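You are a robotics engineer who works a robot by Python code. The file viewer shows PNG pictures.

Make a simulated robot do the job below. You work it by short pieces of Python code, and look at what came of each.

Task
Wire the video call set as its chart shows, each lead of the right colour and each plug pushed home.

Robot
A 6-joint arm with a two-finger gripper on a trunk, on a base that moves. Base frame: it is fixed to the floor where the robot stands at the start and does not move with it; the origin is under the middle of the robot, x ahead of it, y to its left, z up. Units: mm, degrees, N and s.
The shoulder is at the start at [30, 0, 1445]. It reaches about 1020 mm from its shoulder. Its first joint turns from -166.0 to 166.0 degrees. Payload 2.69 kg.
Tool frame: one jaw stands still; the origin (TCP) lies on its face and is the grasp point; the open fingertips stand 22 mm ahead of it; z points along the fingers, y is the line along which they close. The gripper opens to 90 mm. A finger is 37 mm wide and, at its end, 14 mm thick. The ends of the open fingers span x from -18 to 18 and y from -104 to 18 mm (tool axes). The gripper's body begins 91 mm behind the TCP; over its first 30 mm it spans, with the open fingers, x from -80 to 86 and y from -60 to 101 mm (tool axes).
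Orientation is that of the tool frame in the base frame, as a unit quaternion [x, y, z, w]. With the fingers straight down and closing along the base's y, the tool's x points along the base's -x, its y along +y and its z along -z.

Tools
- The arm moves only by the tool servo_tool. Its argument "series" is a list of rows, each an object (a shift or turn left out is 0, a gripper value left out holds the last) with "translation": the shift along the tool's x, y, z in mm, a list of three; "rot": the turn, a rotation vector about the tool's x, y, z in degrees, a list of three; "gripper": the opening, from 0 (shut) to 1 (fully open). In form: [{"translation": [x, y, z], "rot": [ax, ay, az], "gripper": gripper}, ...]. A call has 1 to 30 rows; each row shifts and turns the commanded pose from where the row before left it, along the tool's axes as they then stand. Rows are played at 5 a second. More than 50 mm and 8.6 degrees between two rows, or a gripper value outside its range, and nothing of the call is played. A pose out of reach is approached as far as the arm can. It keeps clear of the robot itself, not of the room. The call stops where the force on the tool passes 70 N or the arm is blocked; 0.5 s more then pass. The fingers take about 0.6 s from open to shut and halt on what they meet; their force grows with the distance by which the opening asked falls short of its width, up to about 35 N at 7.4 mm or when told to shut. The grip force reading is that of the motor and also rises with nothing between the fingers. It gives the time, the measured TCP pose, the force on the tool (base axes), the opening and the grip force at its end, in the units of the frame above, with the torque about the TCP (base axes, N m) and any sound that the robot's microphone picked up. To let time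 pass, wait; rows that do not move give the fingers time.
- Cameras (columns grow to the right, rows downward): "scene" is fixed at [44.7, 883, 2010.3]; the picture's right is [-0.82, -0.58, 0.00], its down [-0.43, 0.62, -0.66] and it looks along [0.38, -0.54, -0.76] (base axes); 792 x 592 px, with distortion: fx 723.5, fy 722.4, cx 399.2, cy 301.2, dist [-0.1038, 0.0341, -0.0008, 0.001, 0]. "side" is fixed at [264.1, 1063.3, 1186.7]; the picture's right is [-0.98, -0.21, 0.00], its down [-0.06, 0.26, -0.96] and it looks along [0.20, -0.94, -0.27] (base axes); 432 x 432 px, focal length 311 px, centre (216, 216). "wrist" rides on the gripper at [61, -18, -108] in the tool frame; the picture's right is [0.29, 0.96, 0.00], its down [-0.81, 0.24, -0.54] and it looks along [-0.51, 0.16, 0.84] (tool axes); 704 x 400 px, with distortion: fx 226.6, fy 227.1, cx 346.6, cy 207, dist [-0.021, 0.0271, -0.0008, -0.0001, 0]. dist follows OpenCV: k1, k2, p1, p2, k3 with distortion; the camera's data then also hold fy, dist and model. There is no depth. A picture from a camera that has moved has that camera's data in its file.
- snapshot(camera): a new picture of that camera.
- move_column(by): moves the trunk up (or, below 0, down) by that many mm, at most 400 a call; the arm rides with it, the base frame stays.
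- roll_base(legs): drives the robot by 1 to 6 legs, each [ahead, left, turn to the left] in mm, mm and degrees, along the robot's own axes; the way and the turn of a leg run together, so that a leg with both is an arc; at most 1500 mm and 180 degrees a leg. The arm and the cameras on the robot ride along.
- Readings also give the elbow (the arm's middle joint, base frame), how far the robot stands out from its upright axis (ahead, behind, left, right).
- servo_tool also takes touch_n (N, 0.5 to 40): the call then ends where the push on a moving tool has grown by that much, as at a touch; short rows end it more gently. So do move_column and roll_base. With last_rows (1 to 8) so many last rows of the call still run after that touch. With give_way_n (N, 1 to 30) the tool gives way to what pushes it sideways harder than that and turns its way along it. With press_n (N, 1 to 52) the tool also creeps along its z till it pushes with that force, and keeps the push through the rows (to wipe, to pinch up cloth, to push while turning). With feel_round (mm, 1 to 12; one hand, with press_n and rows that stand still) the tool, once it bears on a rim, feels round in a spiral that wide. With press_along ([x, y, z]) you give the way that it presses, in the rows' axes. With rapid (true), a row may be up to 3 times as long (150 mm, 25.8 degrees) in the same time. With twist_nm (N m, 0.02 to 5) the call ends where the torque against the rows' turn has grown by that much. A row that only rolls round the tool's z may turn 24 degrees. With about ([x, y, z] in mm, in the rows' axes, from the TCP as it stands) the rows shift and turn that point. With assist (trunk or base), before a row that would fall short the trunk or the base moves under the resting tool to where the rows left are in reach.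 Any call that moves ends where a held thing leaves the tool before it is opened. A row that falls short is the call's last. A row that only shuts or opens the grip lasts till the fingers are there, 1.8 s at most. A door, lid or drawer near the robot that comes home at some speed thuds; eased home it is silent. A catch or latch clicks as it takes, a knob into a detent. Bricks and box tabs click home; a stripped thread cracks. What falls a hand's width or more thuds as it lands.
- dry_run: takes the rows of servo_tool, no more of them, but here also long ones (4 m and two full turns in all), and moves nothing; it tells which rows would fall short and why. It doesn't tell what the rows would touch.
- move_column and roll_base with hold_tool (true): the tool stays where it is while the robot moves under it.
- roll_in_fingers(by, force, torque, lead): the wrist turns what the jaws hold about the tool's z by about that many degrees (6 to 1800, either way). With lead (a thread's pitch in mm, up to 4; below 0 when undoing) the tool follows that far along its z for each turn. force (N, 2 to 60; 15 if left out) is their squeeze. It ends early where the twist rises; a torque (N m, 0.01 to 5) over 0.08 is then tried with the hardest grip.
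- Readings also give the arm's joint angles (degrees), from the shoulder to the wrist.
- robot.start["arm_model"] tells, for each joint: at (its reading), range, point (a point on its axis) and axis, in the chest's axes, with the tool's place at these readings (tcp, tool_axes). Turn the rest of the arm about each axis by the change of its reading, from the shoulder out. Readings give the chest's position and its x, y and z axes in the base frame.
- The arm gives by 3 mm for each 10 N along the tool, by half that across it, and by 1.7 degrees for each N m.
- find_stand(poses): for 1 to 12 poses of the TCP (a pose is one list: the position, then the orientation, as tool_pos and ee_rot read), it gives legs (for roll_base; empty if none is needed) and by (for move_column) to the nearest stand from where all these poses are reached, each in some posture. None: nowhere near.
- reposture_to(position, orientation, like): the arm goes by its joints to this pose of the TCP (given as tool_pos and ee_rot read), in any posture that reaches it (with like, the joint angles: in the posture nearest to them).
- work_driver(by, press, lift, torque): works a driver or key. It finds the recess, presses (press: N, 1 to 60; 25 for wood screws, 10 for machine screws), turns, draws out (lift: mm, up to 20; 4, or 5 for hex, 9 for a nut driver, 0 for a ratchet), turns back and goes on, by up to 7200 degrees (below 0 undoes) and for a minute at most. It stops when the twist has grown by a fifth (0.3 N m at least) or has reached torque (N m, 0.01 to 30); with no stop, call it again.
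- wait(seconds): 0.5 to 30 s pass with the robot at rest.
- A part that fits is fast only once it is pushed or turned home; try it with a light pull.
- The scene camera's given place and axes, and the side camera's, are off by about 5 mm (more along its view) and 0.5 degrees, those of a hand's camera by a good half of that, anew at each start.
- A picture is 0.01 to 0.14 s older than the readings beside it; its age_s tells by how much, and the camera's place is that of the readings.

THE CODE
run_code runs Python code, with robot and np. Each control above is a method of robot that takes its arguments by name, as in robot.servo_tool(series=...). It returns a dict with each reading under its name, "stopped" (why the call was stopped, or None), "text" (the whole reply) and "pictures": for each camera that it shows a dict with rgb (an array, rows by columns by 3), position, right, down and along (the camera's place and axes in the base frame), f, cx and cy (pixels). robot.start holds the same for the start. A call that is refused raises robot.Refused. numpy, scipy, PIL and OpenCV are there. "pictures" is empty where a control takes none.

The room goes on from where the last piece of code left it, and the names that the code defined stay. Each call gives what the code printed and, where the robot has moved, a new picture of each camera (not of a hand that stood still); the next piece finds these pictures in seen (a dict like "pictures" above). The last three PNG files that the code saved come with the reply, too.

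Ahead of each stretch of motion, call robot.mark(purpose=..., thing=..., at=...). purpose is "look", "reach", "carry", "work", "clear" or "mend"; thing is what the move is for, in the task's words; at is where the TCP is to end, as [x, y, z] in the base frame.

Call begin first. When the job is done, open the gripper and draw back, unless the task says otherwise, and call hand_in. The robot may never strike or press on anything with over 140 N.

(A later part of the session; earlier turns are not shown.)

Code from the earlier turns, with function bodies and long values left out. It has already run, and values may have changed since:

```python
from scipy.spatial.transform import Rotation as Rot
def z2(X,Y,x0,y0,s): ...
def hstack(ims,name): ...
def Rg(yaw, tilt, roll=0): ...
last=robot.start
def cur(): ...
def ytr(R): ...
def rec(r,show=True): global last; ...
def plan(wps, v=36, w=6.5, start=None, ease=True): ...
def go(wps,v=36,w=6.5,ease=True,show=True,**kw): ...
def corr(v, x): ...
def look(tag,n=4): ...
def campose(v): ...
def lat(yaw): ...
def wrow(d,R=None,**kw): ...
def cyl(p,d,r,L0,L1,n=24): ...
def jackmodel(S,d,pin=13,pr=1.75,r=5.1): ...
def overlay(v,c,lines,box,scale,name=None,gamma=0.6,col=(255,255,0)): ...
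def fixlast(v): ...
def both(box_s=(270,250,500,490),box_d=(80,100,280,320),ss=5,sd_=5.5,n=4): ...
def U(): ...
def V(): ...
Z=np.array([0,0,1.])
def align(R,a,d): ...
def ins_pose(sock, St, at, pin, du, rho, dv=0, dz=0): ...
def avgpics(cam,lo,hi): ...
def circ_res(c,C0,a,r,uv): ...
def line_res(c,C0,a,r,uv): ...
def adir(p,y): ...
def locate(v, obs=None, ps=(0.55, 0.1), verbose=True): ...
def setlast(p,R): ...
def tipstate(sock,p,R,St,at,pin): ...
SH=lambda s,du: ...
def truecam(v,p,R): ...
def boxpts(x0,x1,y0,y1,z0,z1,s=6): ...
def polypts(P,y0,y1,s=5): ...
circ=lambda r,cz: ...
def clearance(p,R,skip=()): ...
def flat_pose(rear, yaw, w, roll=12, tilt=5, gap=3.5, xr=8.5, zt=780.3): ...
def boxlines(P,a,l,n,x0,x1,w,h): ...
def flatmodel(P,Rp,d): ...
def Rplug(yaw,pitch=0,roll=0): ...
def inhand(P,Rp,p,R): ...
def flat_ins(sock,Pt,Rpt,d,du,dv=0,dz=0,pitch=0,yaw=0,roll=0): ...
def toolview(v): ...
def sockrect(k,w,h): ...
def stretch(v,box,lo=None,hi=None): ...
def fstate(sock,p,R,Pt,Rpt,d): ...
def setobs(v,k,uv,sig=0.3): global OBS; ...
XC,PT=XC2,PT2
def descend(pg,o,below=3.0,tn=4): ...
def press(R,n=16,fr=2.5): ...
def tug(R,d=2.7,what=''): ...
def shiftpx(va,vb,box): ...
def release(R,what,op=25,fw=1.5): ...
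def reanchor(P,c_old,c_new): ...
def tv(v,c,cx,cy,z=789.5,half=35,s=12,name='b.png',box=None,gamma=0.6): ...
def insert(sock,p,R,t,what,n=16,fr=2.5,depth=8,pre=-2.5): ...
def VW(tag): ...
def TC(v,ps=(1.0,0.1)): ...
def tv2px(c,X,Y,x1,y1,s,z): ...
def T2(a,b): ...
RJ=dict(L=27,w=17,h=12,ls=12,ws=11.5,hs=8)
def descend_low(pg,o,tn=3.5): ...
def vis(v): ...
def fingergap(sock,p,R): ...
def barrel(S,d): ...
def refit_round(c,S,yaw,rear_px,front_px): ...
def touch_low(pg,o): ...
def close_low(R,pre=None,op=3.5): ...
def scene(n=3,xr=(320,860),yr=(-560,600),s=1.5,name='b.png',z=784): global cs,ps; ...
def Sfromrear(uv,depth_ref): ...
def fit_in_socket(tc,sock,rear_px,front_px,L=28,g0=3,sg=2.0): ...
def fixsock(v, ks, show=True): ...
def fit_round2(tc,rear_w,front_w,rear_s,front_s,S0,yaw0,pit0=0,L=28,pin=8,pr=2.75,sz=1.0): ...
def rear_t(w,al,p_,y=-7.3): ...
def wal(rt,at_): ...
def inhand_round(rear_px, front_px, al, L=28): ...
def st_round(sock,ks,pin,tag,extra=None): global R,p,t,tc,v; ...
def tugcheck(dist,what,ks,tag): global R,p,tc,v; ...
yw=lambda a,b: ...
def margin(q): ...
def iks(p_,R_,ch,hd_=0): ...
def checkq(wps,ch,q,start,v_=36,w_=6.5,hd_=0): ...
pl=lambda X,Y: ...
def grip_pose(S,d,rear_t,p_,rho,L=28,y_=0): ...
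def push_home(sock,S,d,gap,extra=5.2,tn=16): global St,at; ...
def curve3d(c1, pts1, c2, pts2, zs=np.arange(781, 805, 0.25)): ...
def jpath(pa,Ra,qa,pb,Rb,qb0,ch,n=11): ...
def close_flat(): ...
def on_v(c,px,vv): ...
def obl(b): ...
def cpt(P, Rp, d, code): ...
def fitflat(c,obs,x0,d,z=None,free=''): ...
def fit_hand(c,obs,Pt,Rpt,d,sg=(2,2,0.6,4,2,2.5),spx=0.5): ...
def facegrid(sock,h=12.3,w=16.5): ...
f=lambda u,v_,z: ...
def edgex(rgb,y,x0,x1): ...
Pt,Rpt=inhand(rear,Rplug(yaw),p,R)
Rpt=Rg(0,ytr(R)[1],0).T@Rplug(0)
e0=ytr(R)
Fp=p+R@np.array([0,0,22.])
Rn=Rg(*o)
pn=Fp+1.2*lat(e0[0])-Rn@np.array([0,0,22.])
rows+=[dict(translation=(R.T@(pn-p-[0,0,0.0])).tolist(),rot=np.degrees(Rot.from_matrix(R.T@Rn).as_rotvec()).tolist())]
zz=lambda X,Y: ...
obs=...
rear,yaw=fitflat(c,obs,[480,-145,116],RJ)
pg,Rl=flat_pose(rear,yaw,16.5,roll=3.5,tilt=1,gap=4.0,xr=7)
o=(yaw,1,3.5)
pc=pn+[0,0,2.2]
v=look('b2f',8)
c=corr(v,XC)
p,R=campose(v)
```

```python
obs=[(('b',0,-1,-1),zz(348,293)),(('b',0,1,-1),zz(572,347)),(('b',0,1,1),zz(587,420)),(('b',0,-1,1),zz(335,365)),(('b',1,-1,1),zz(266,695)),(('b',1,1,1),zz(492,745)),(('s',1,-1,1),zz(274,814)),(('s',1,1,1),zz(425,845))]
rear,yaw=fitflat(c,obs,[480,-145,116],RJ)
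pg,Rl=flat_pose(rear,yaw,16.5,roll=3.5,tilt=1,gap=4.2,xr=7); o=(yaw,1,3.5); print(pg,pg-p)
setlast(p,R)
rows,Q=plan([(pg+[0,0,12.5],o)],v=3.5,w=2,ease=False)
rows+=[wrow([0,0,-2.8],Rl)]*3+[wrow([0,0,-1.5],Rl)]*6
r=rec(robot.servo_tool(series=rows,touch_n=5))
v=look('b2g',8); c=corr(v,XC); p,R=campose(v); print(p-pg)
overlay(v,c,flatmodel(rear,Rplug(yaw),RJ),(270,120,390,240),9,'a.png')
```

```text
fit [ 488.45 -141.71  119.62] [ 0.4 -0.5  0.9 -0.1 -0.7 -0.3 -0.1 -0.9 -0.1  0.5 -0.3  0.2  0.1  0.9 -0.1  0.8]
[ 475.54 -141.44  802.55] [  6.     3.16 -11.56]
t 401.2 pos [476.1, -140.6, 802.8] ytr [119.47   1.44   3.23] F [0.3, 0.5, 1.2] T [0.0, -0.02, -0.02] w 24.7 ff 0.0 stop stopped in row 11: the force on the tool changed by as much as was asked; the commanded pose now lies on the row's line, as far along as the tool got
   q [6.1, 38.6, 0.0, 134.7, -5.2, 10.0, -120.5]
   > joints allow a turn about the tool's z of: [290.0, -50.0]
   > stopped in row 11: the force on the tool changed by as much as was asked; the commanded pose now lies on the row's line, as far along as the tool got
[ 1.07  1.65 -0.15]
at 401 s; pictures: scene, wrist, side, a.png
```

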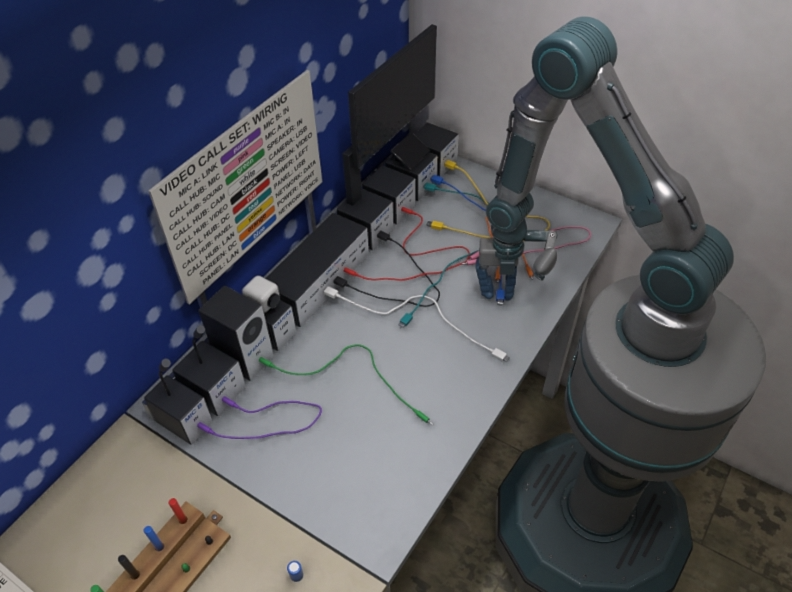

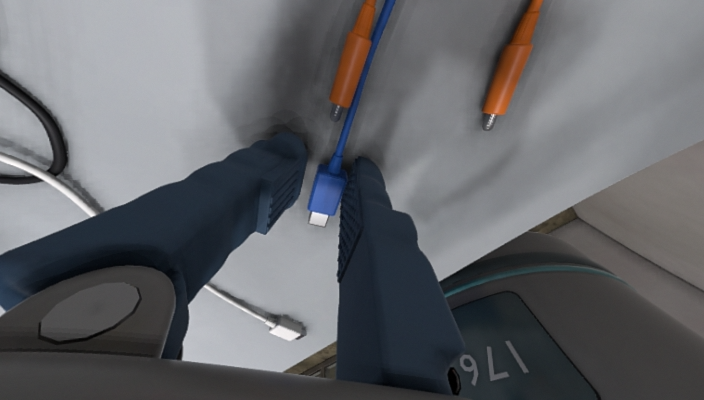

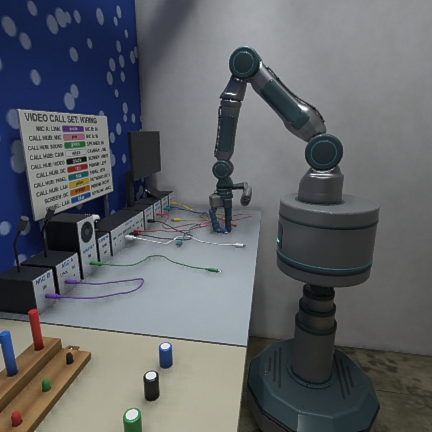

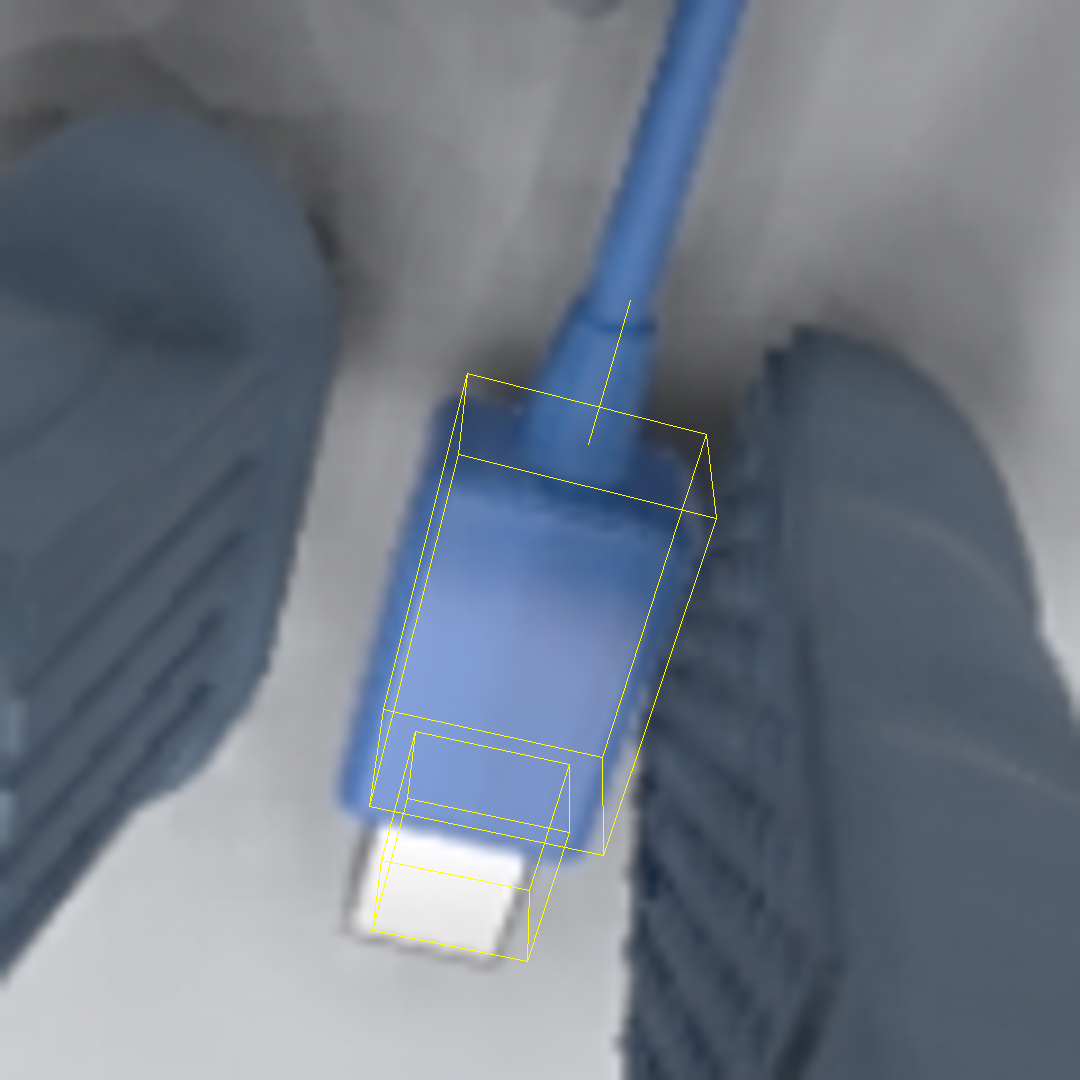

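```python
R=cur()[1]
r=rec(robot.servo_tool(series=[wrow([0,0,-1.4],R,gripper=18.5/90),{},{'gripper':12.5/90},{},{}]))
v=look('b2h',8); c=toolview(v); p,R=campose(v)
Pt,Rpt=inhand(rear,Rplug(ytr(R)[0]),p,R); Pt[1]=-9.5; Pt[0]-=1.2; print(p,Pt)
overlay(v,c,flatmodel(Pt,Rpt,RJ),(290,145,370,240),11,'a.png',gamma=0.6)
```

```text
t 402.5 pos [476.1, -140.6, 802.8] ytr [119.62   1.13   3.31] F [0.8, 0.9, 3.3] T [0.0, -0.05, 0.02] w 16.8 ff 20.6 stop None
   q [6.1, 38.6, 0.0, 134.8, -6.0, 9.9, -119.7]
   > mean force: [0.74, 0.99, 3.37]
   > joints allow a turn about the tool's z of: [290.0, -50.0]
[ 475.39 -140.12  801.93] [ 6.88 -9.5  14.73]
at 403 s; pictures: scene, wrist, side, a.png
```

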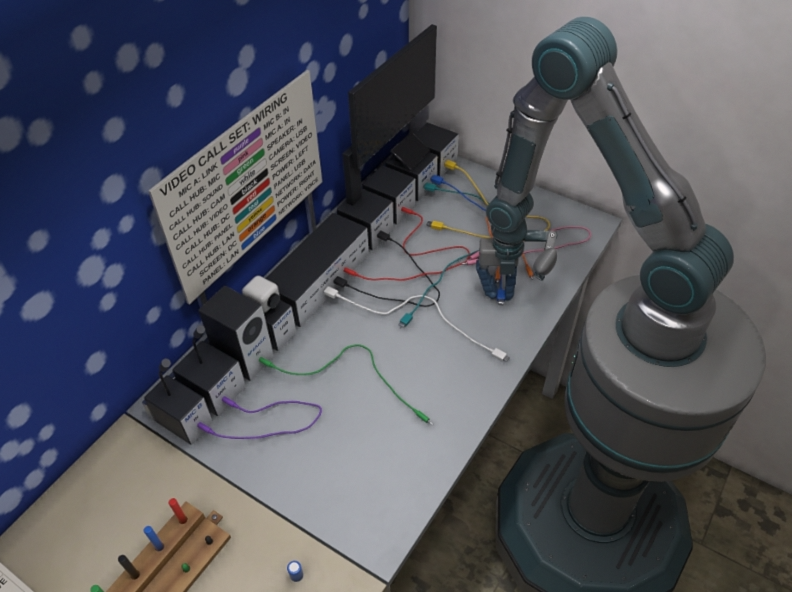

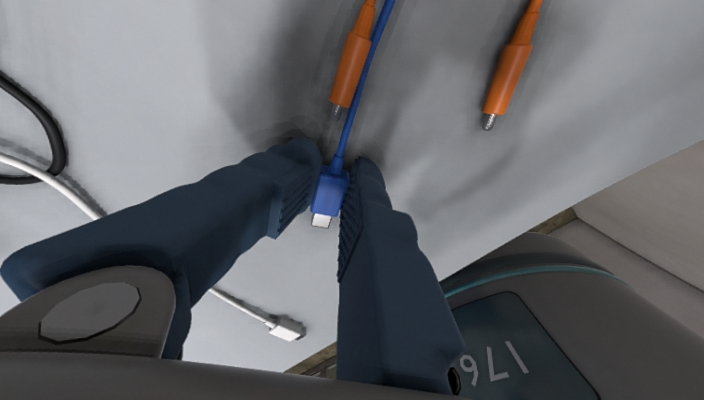

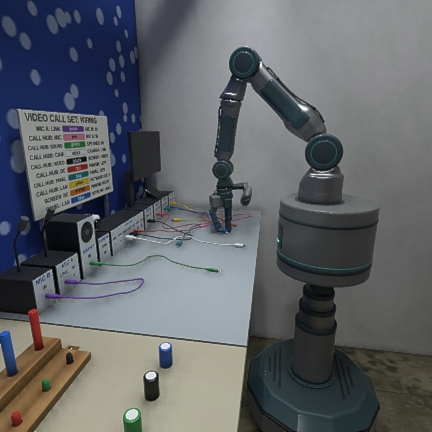

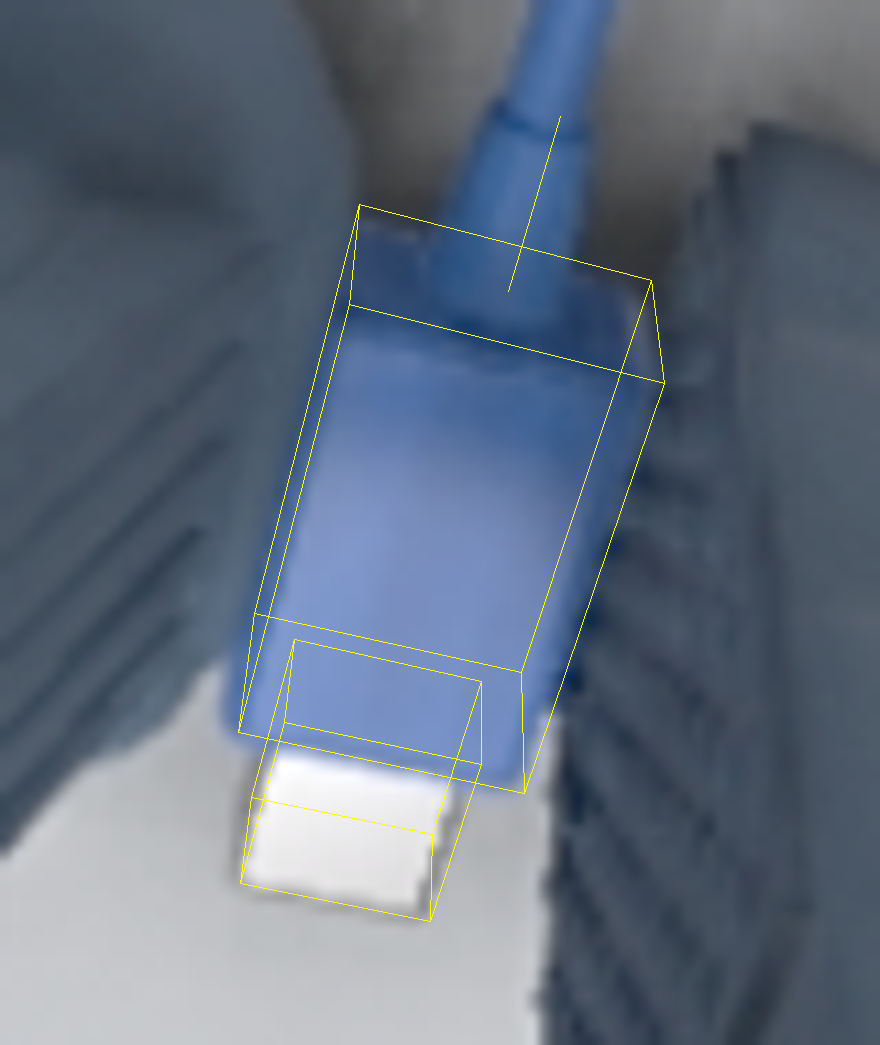

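```python
Pt=Pt+np.array([-0.8,-0.1,0.7])
setlast(p,R); ch=np.array(last['chest position'],float); q0=np.array(last['joint angles'],float)
pi_,oi=flat_ins('VOICE',Pt,Rpt,RJ,-11,dv=5,pitch=-2,roll=-2.8); print(pi_,oi)
w3=[(p+[2,-4,22],(118,1,3)),([560,-270,885],(70,2,2)),([670,-400,880],(18,3,0.5)),(pi_-[22,-6,-8],oi),(pi_,oi)]
q=checkq(w3,ch,q0,(p,R),v_=32,w_=7)
```

```text
[ 778.93 -460.24  829.  ] [2.47 3.06 0.36]
0 [ 476. -142.  817.  119.    1.    3.] [   6.   37.    0.  135.   -5.   11. -120.] 0.0 (np.float64(63.0), 'finger', 'table')
1 [ 484. -156.  841.  114.    1.    3.] [   8.   33.    0.  134.   -2.   16. -120.] 0.0 (np.float64(87.6), 'finger', 'table')
2 [ 495. -174.  855.  107.    1.    3.] [  11.   32.    0.  132.   -1.   19. -117.] 0.0 (np.float64(102.0), 'finger', 'table')
3 [ 506. -191.  865.  100.    1.    3.] [  13.   31.    0.  130.    1.   22. -114.] 0.0 (np.float64(111.9), 'finger', 'table')
4 [ 517. -208.  873.   94.    1.    2.] [  16.   31.    0.  127.    1.   24. -111.] 0.0 (np.float64(119.4), 'finger', 'table')
5 [ 529. -226.  878.   87.    2.    2.] [  18.   32.    0.  125.    2.   27. -107.] 0.0 (np.float64(125.0), 'finger', 'table')
6 [ 540. -243.  882.   81.    2.    2.] [  20.   32.    0.  122.    3.   28. -103.] 0.0 (np.float64(129.1), 'finger', 'table')
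7 [ 552. -260.  885.   74.    2.    2.] [ 21.  33.   0. 119.   3.  30. -98.] 0.0 (np.float64(131.6), 'finger', 'table')
8 [ 565. -276.  885.   67.    2.    2.] [ 23.  35.   0. 116.   4.  31. -94.] 0.0 (np.float64(132.1), 'finger', 'table')
9 [ 577. -293.  885.   61.    2.    2.] [ 24.  36.   0. 113.   4.  33. -89.] 0.0 (np.float64(132.2), 'finger', 'table')
10 [ 588. -308.  885.   54.    2.    2.] [ 25.  37.   0. 110.   5.  34. -83.] 0.0 (np.float64(132.1), 'finger', 'table')
11 [ 600. -324.  884.   48.    2.    1.] [ 26.  39.   0. 107.   5.  35. -78.] 0.0 (np.float64(126.3), 'cam', 'wall')
12 [ 612. -340.  884.   41.    3.    1.] [ 27.  40.   0. 104.   5.  36. -72.] 0.0 (np.float64(114.4), 'wrist', 'wall')
13 [ 625. -355.  883.   35.    3.    1.] [ 28.  42.   0. 101.   5.  37. -66.] 0.0 (np.float64(99.7), 'wrist', 'wall')
14 [ 640. -372.  882.   28.    3.    1.] [ 29.  44.   0.  97.   4.  39. -60.] 0.0 (np.float64(85.5), 'wrist', 'wall')
15 [ 659. -390.  881.   21.    3.    1.] [ 29.  46.   0.  92.   4.  41. -54.] 0.0 (np.float64(71.1), 'wrist', 'wall')
16 [ 681. -409.  878.   15.    3.    0.] [ 30.  49.   0.  85.   4.  43. -47.] 0.0 (np.float64(56.0), 'wrist', 'wall')
17 [ 703. -426.  867.    9.    3.    0.] [ 30.  54.   0.  79.   3.  46. -42.] 0.0 (np.float64(43.1), 'finger', 'wall')
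18 [ 726. -440.  853.    5.    3.    0.] [ 30.  58.   0.  71.   3.  48. -37.] 0.0 (np.float64(29.3), 'finger', 'wall')
19 [ 751. -452.  840.    3.    3.    0.] [ 30.  63.   0.  63.   2.  52. -34.] 0.0 (np.float64(17.3), 'finger', 'wall')
20 [ 771. -458.  832.    2.    3.    0.] [ 30.  67.   0.  55.   2.  55. -33.] 0.0 (np.float64(10.0), 'finger', 'wall')
21 [ 779. -460.  829.    2.    3.    0.] [ 29.  69.   0.  51.   2.  57. -33.] 0.0 (np.float64(7.7), 'finger', 'wall')
at 403 s; pictures: none, as the robot has not moved
```

```python
robot.mark(purpose='carry',thing='blue lead, second plug to NETWORK: VOICE',at=pi_.tolist())
r=go(w3,v=32,w=7)
v=look('VOICE1',8); print(vis(v))
p,R,tc=fixsock(v,['VOICE','pR'])
t,e=fstate('VOICE',p,R,Pt,Rpt,RJ); print(t,e,p-cur()[0])
vs_=stretch(v,(295,215,335,255))
hstack([overlay(v,tc,flatmodel(p+R@Pt,R@Rpt,RJ)+sockrect('VOICE',12.5,9),(285,160,355,260),11,gamma=0.6),overlay(vs_,tc,[],(285,160,355,260),11,gamma=1)],'a.png')
scene(3,xr=(380,860),yr=(-540,260),s=2)
```

```text
t 407.4 pos [780.7, -460.3, 828.0] ytr [ 2.75  2.75 -0.07] F [0.5, -0.2, -0.4] T [-0.02, 0.01, -0.01] w 16.8 ff 19.9 stop None
   q [29.1, 68.9, 0.0, 51.8, 1.8, 56.7, -32.9]
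   > joints allow a turn about the tool's z of: [200.0, -140.0]
   rows 22 err [ 1.77 -0.06 -1.  ] [ 0.29 -0.31 -0.43]
{'sDC': [678, 322], 'pL': [602, 303], 'pR': [563, 293], 'pUSB': [491, 276], 'pLAN': [450, 266], 'DATA': [359, 245], 'VOICE': [308, 233]}
locate d [ 1.38  0.02 -0.36 -0.02 -0.02 -0.05] res [ 0.1  0.  -0.4  0.2] p [ 781.66 -459.63  826.77] [ 2.69  2.83 -0.08]
[('VOICE', [-0.0, -0.0]), ('pR', [0.1, -0.1])]
[-8.27  5.5  -2.29] [ 0.24 -1.77 -3.25] [ 0.96  0.67 -1.23]
at 407 s; pictures: scene, wrist, side, a.png, b.png
```

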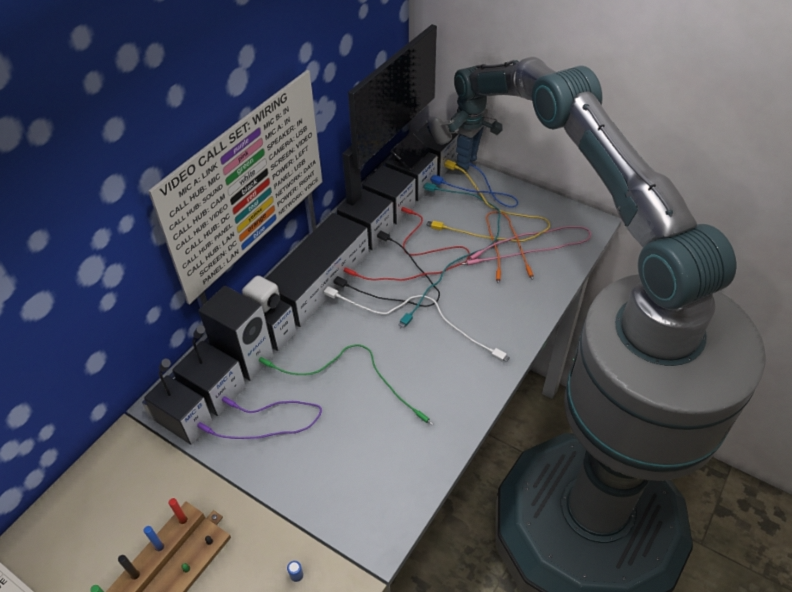

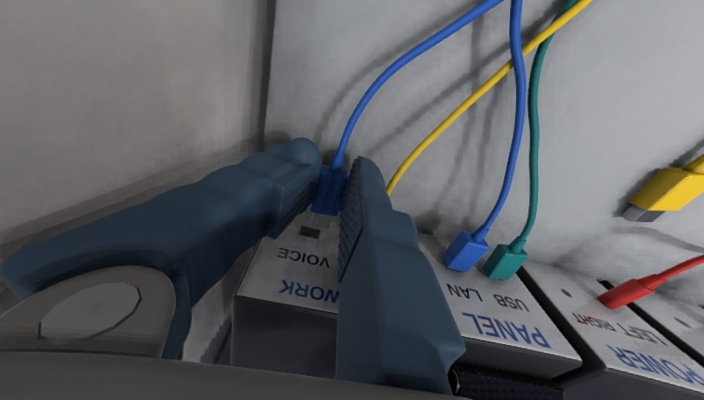

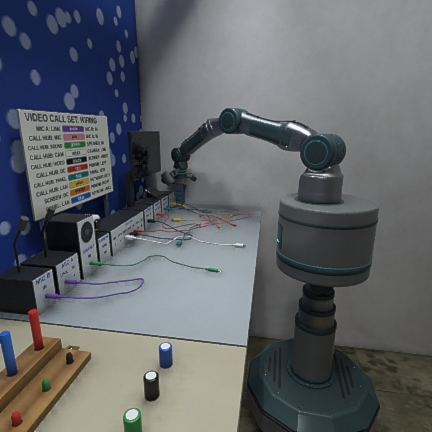

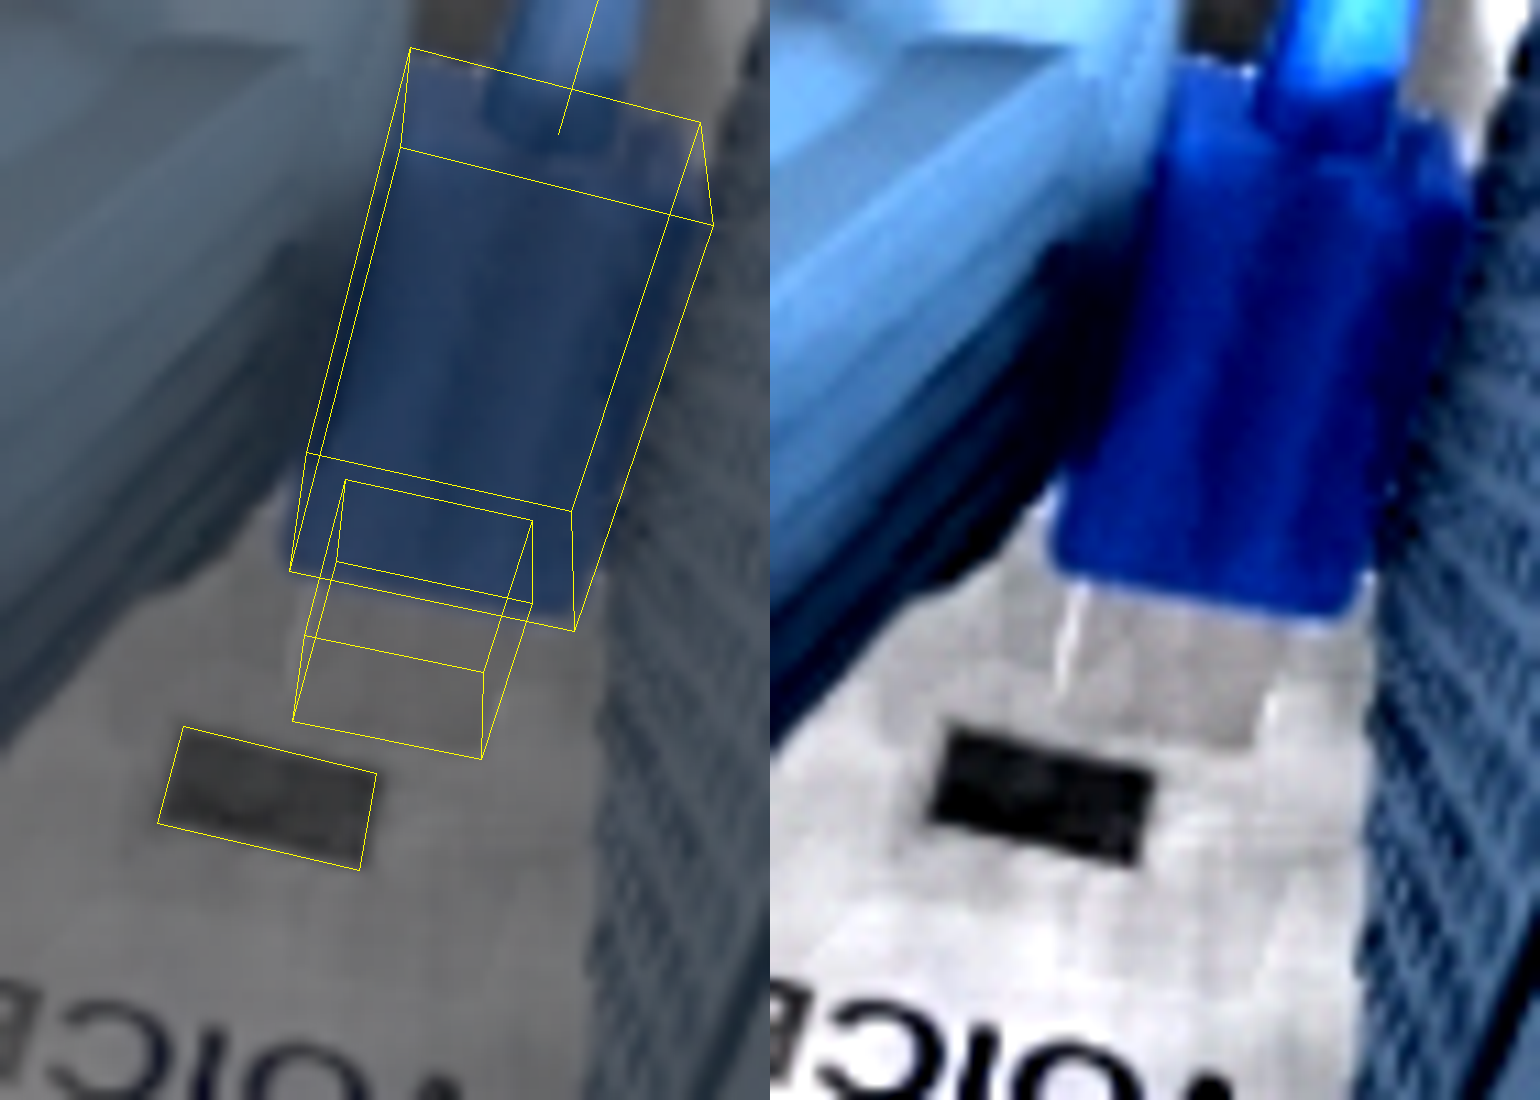

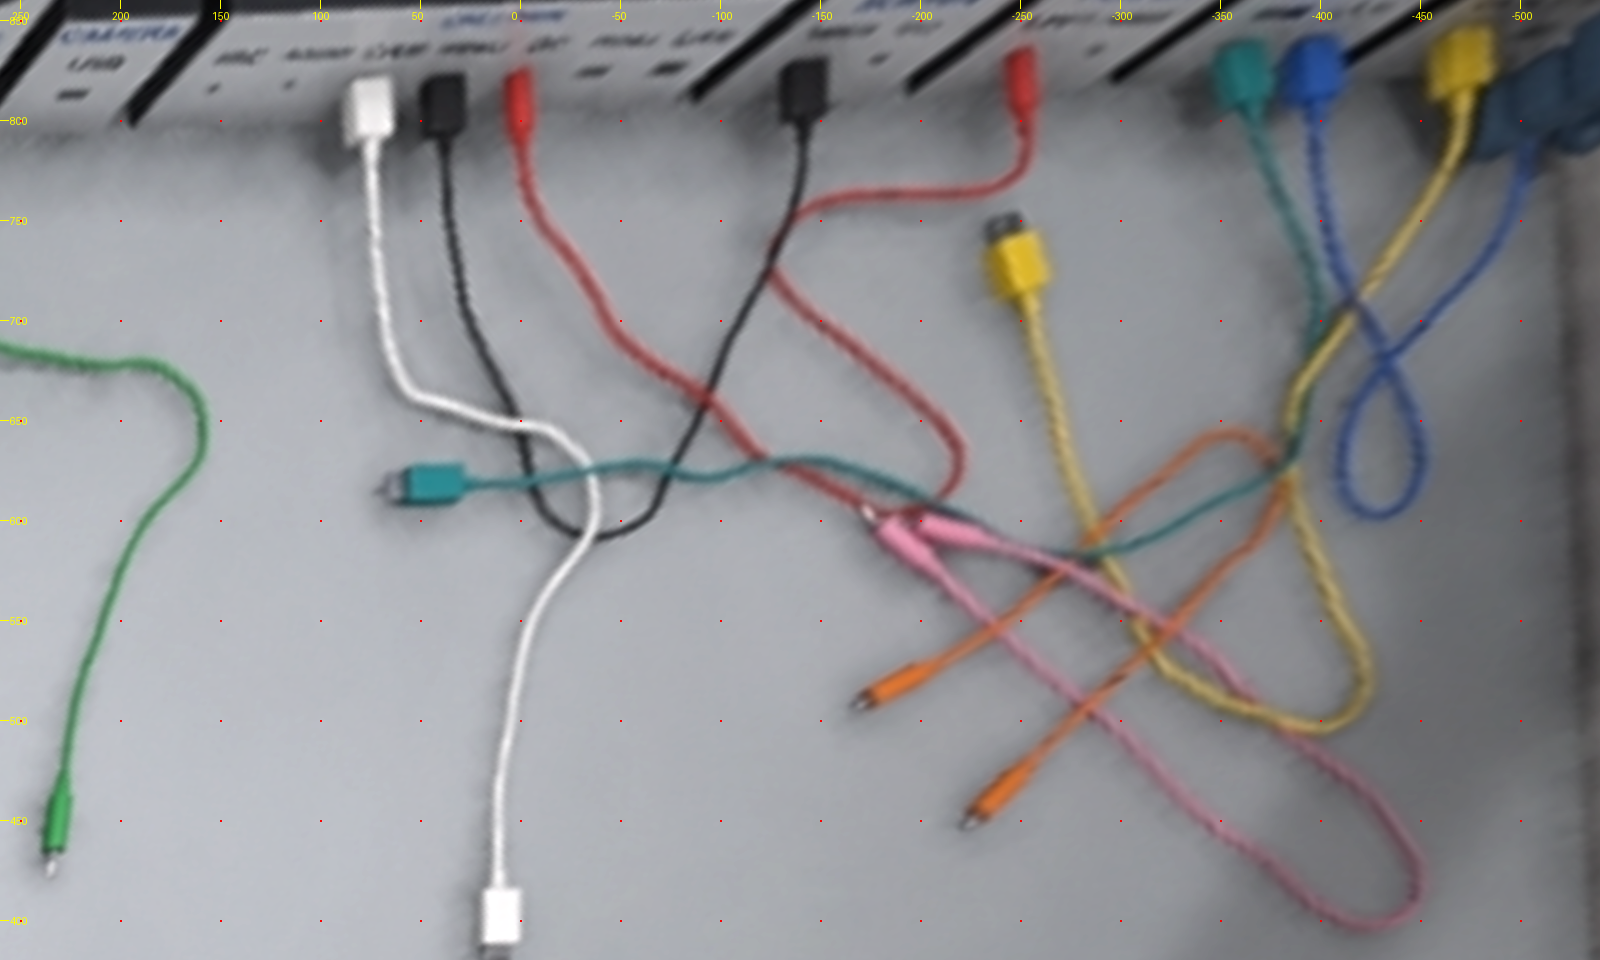

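```python
setlast(p,R)
pi_,oi=flat_ins('VOICE',Pt,Rpt,RJ,-3.5,dv=0.3,pitch=-1.8,roll=-2.8); print(pi_-p,oi,clearance(pi_,Rg(*oi)))
r=go([(pi_,oi)],v=3,w=1,ease=False,touch_n=4)
v=look('VOICE2',8)
p,R,tc=fixsock(v,['pR'])
t,e=fstate('VOICE',p,R,Pt,Rpt,RJ); print(t,e,p-cur()[0])
vs_=stretch(v,(295,215,335,255))
hstack([overlay(v,tc,flatmodel(p+R@Pt,R@Rpt,RJ)+sockrect('VOICE',12.5,9),(295,200,345,250),17,gamma=0.6),overlay(vs_,tc,[],(295,200,345,250),17,gamma=1)],'a.png')
```

```text
[ 5.02 -4.98  2.34] [2.46 2.86 0.36] [(np.float64(3.0), 'finger', 'wall'), (np.float64(6.5), 'body', 'wall'), (np.float64(7.7), 'wrist', 'wall')]
t 409.2 pos [786.4, -463.8, 830.3] ytr [2.76 2.42 0.52] F [0.7, -0.3, 0.1] T [-0.04, 0.02, -0.05] w 16.8 ff 19.9 stop None
   q [29.3, 70.6, 0.0, 47.6, 2.0, 59.7, -33.2]
   > joints allow a turn about the tool's z of: [200.0, -140.0]
   rows 3 err [-0.28  0.81  1.18] [ 0.3  -0.44  0.15]
locate d [ 0.43 -0.62 -0.87 -0.05  0.   -0.03] res [-0.2 -0.1] p [ 787.2  -464.13  829.27] [2.63 2.51 0.49]
[('pR', [0.1, 0.0])]
[-3.02  0.89 -0.07] [ 0.16 -1.45 -2.67] [ 0.8  -0.33 -1.03]
at 409 s; pictures: scene, wrist, side, a.png
```

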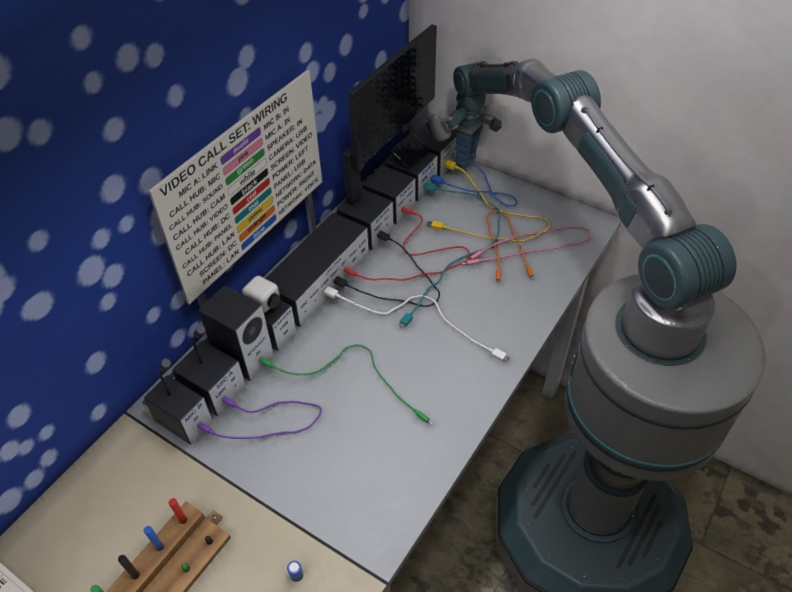

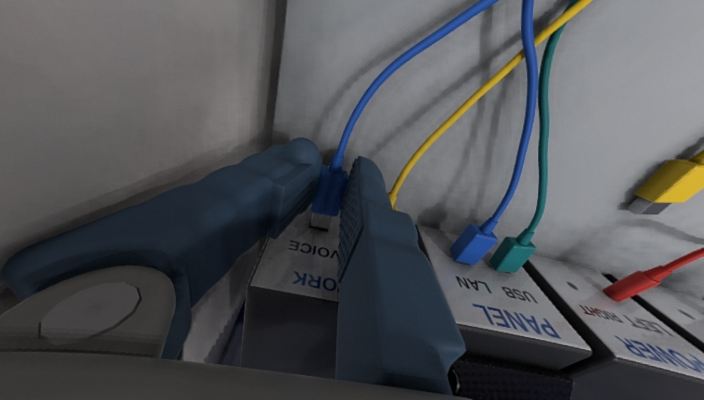

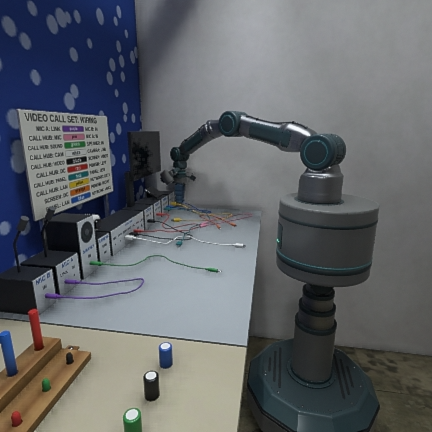

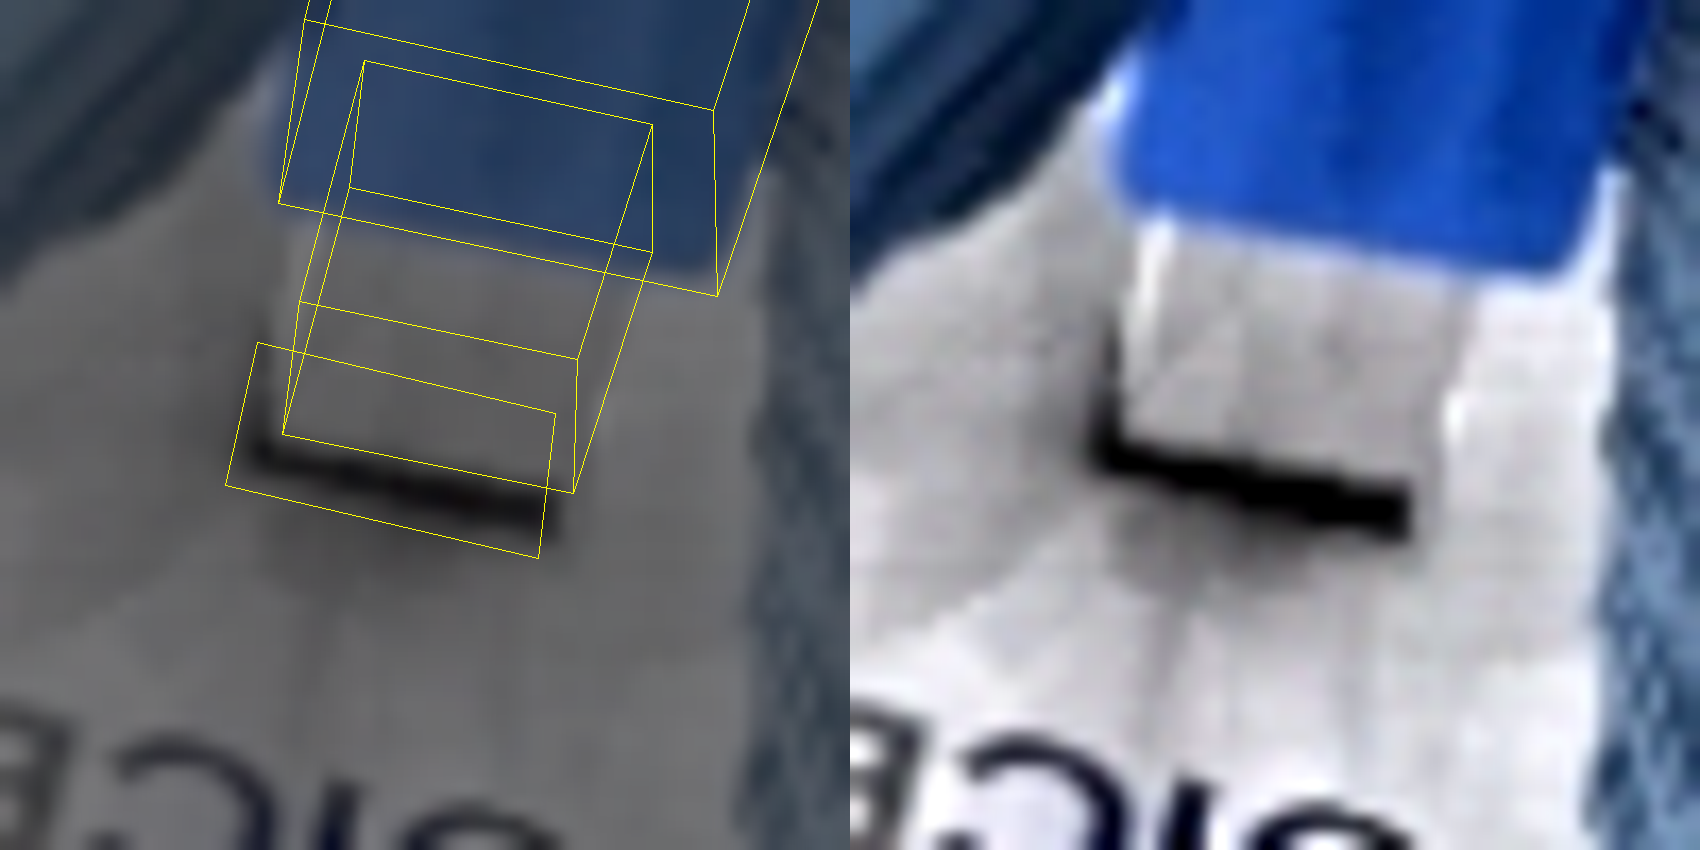

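```python
setlast(p,R)
robot.mark(purpose='work',thing='push blue plug into NETWORK: VOICE',at=(p+14*U()).tolist())
r=rec(robot.servo_tool(series=[wrow(1.4*U()-0.7*V(),R)]+[wrow(1.6*U(),R)]*8,touch_n=7))
v=look('VOICE3',8)
p,R,tc=fixsock(v,['pR'])
t,e=fstate('VOICE',p,R,Pt,Rpt,RJ); print(t,e,p-cur()[0])
vs_=stretch(v,(295,215,335,255))
hstack([overlay(v,tc,flatmodel(p+R@Pt,R@Rpt,RJ)+sockrect('VOICE',12.5,9),(290,160,360,250),11,gamma=0.6),overlay(vs_,tc,[],(290,160,360,250),11,gamma=1)],'a.png')
```

```text
t 411.0 pos [793.1, -464.5, 829.5] ytr [2.88 2.54 0.62] F [0.9, 1.6, -1.5] T [0.01, -0.02, 0.05] w 16.8 ff 20.2 stop stopped in row 7: the force on the tool changed by as much as was asked; the commanded pose now lies on the row's line, as far along as the tool got
   q [29.2, 71.8, 0.0, 45.1, 2.2, 60.9, -33.1]
   > joints allow a turn about the tool's z of: [200.0, -140.0]
   > stopped in row 7: the force on the tool changed by as much as was asked; the commanded pose now lies on the row's line, as far along as the tool got
locate d [ 0.46 -0.65 -0.93 -0.05  0.   -0.03] res [-0.2 -0.1] p [ 792.63 -465.25  829.51] [2.74 2.58 0.53]
[('pR', [0.1, 0.0])]
[ 2.39 -0.4   0.2 ] [ 0.27 -1.52 -2.63] [-0.47 -0.75  0.01]
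at 411 s; pictures: scene, wrist, side, a.png
```

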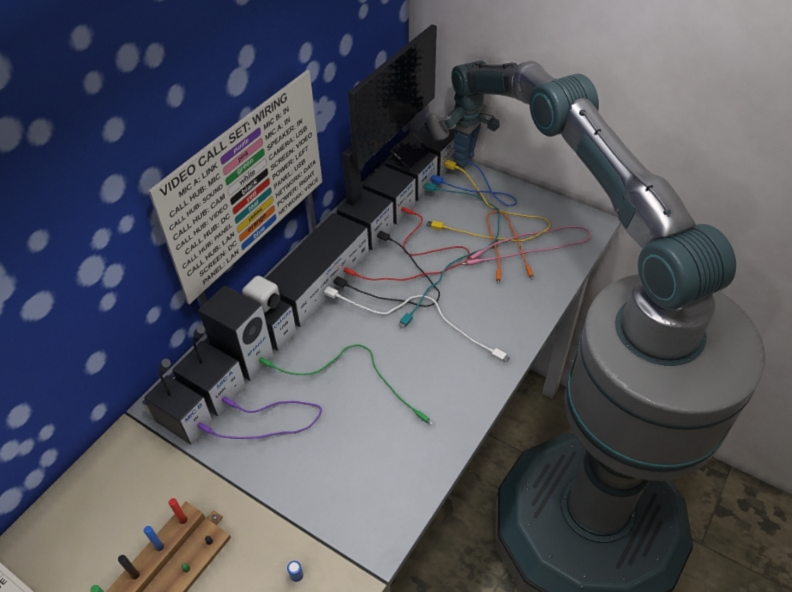

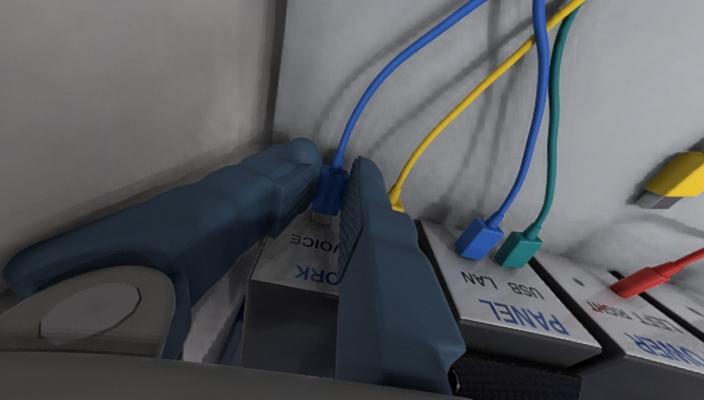

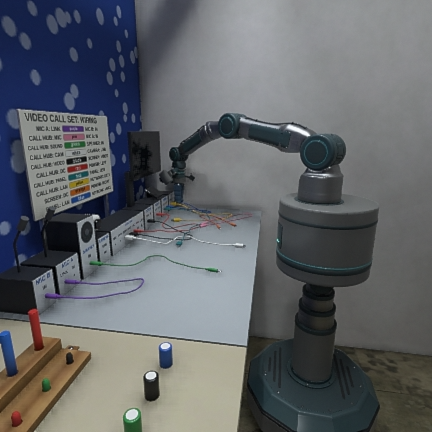

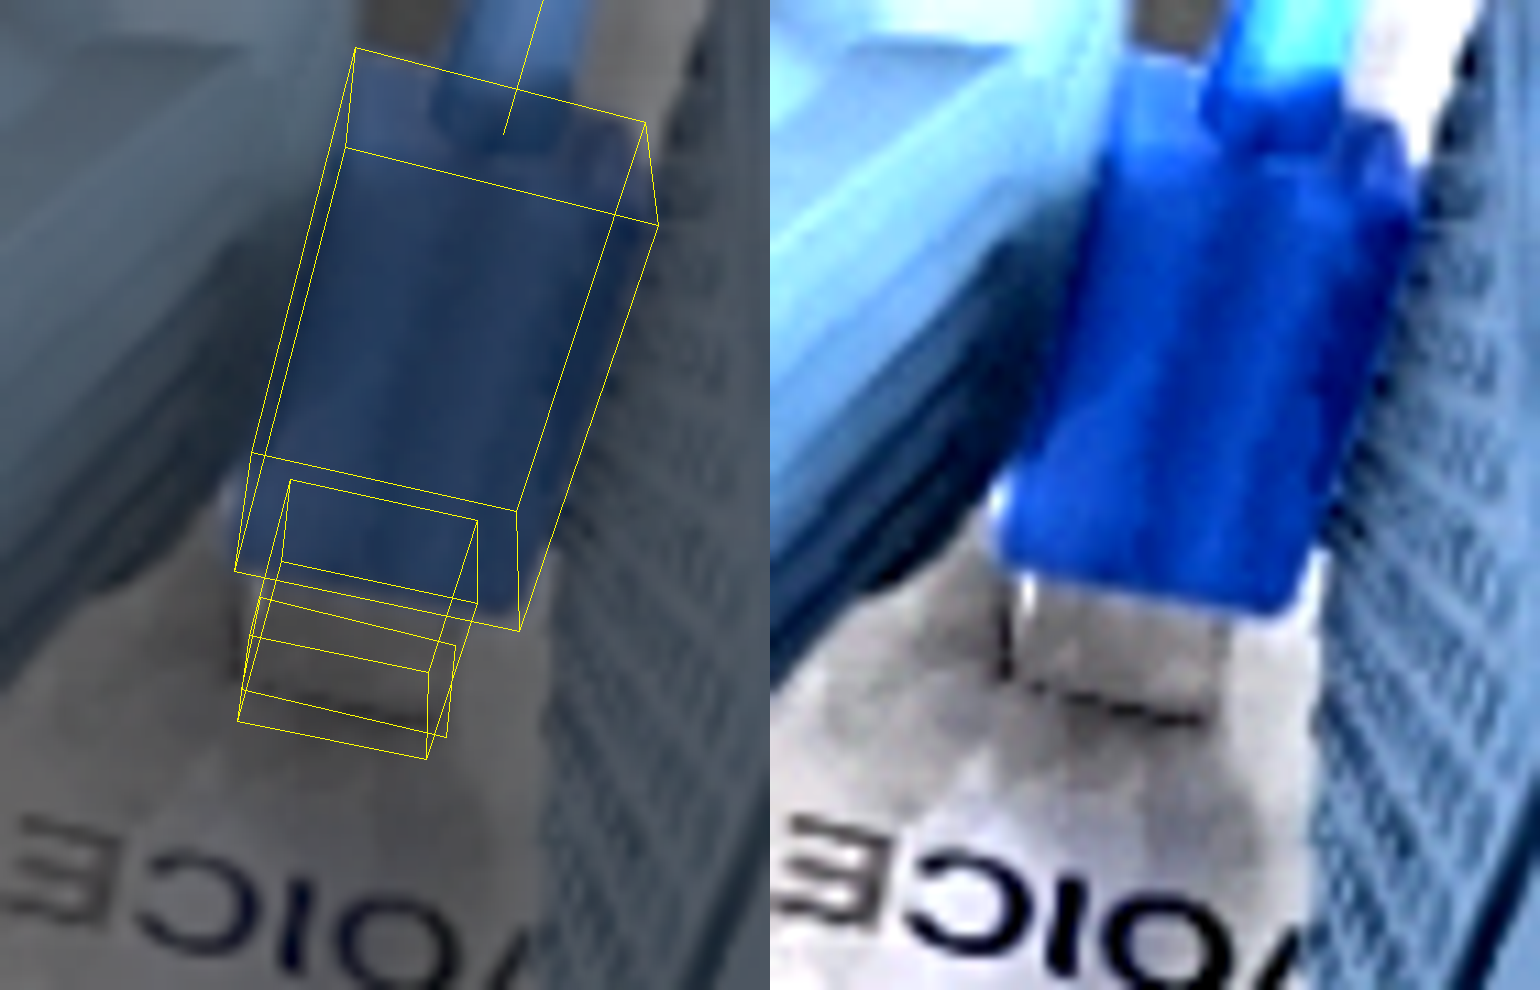

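```python
setlast(p,R)
r=rec(robot.servo_tool(series=[wrow(1.6*U()+0.3*V()-0.3*Z,R)]+[wrow(1.6*U(),R)]*6,touch_n=14))
v=look('VOICE4',8)
p,R,tc=fixsock(v,['pR'])
t,e=fstate('VOICE',p,R,Pt,Rpt,RJ); print(t,e,p-cur()[0])
vs_=stretch(v,(295,215,335,255))
hstack([overlay(v,tc,flatmodel(p+R@Pt,R@Rpt,RJ)+sockrect('VOICE',12.5,9),(290,160,360,250),11,gamma=0.6),overlay(vs_,tc,[],(290,160,360,250),11,gamma=1)],'a.png')
```

```text
t 413.2 pos [796.8, -464.6, 830.2] ytr [2.65 2.19 0.64] F [-3.8, 2.1, -0.1] T [0.06, 0.05, -0.01] w 16.8 ff 20.6 stop stopped in row 7: the force on the tool changed by as much as was asked; the commanded pose now lies on the row's line, as far along as the tool got
   q [29.0, 73.2, 0.0, 42.2, 2.0, 62.9, -32.6]
   > joints allow a turn about the tool's z of: [200.0, -140.0]
   > stopped in row 7: the force on the tool changed by as much as was asked; the commanded pose now lies on the row's line, as far along as the tool got
locate d [ 0.61 -0.81 -1.16 -0.06  0.   -0.04] res [-0.3 -0.1] p [ 797.6  -463.99  829.28] [2.62 2.3  0.58]
[('pR', [0.1, 0.1])]
[ 7.32  0.6  -0.2 ] [ 0.16 -1.24 -2.59] [ 0.8   0.61 -0.92]
at 413 s; pictures: scene, wrist, side, a.png
```

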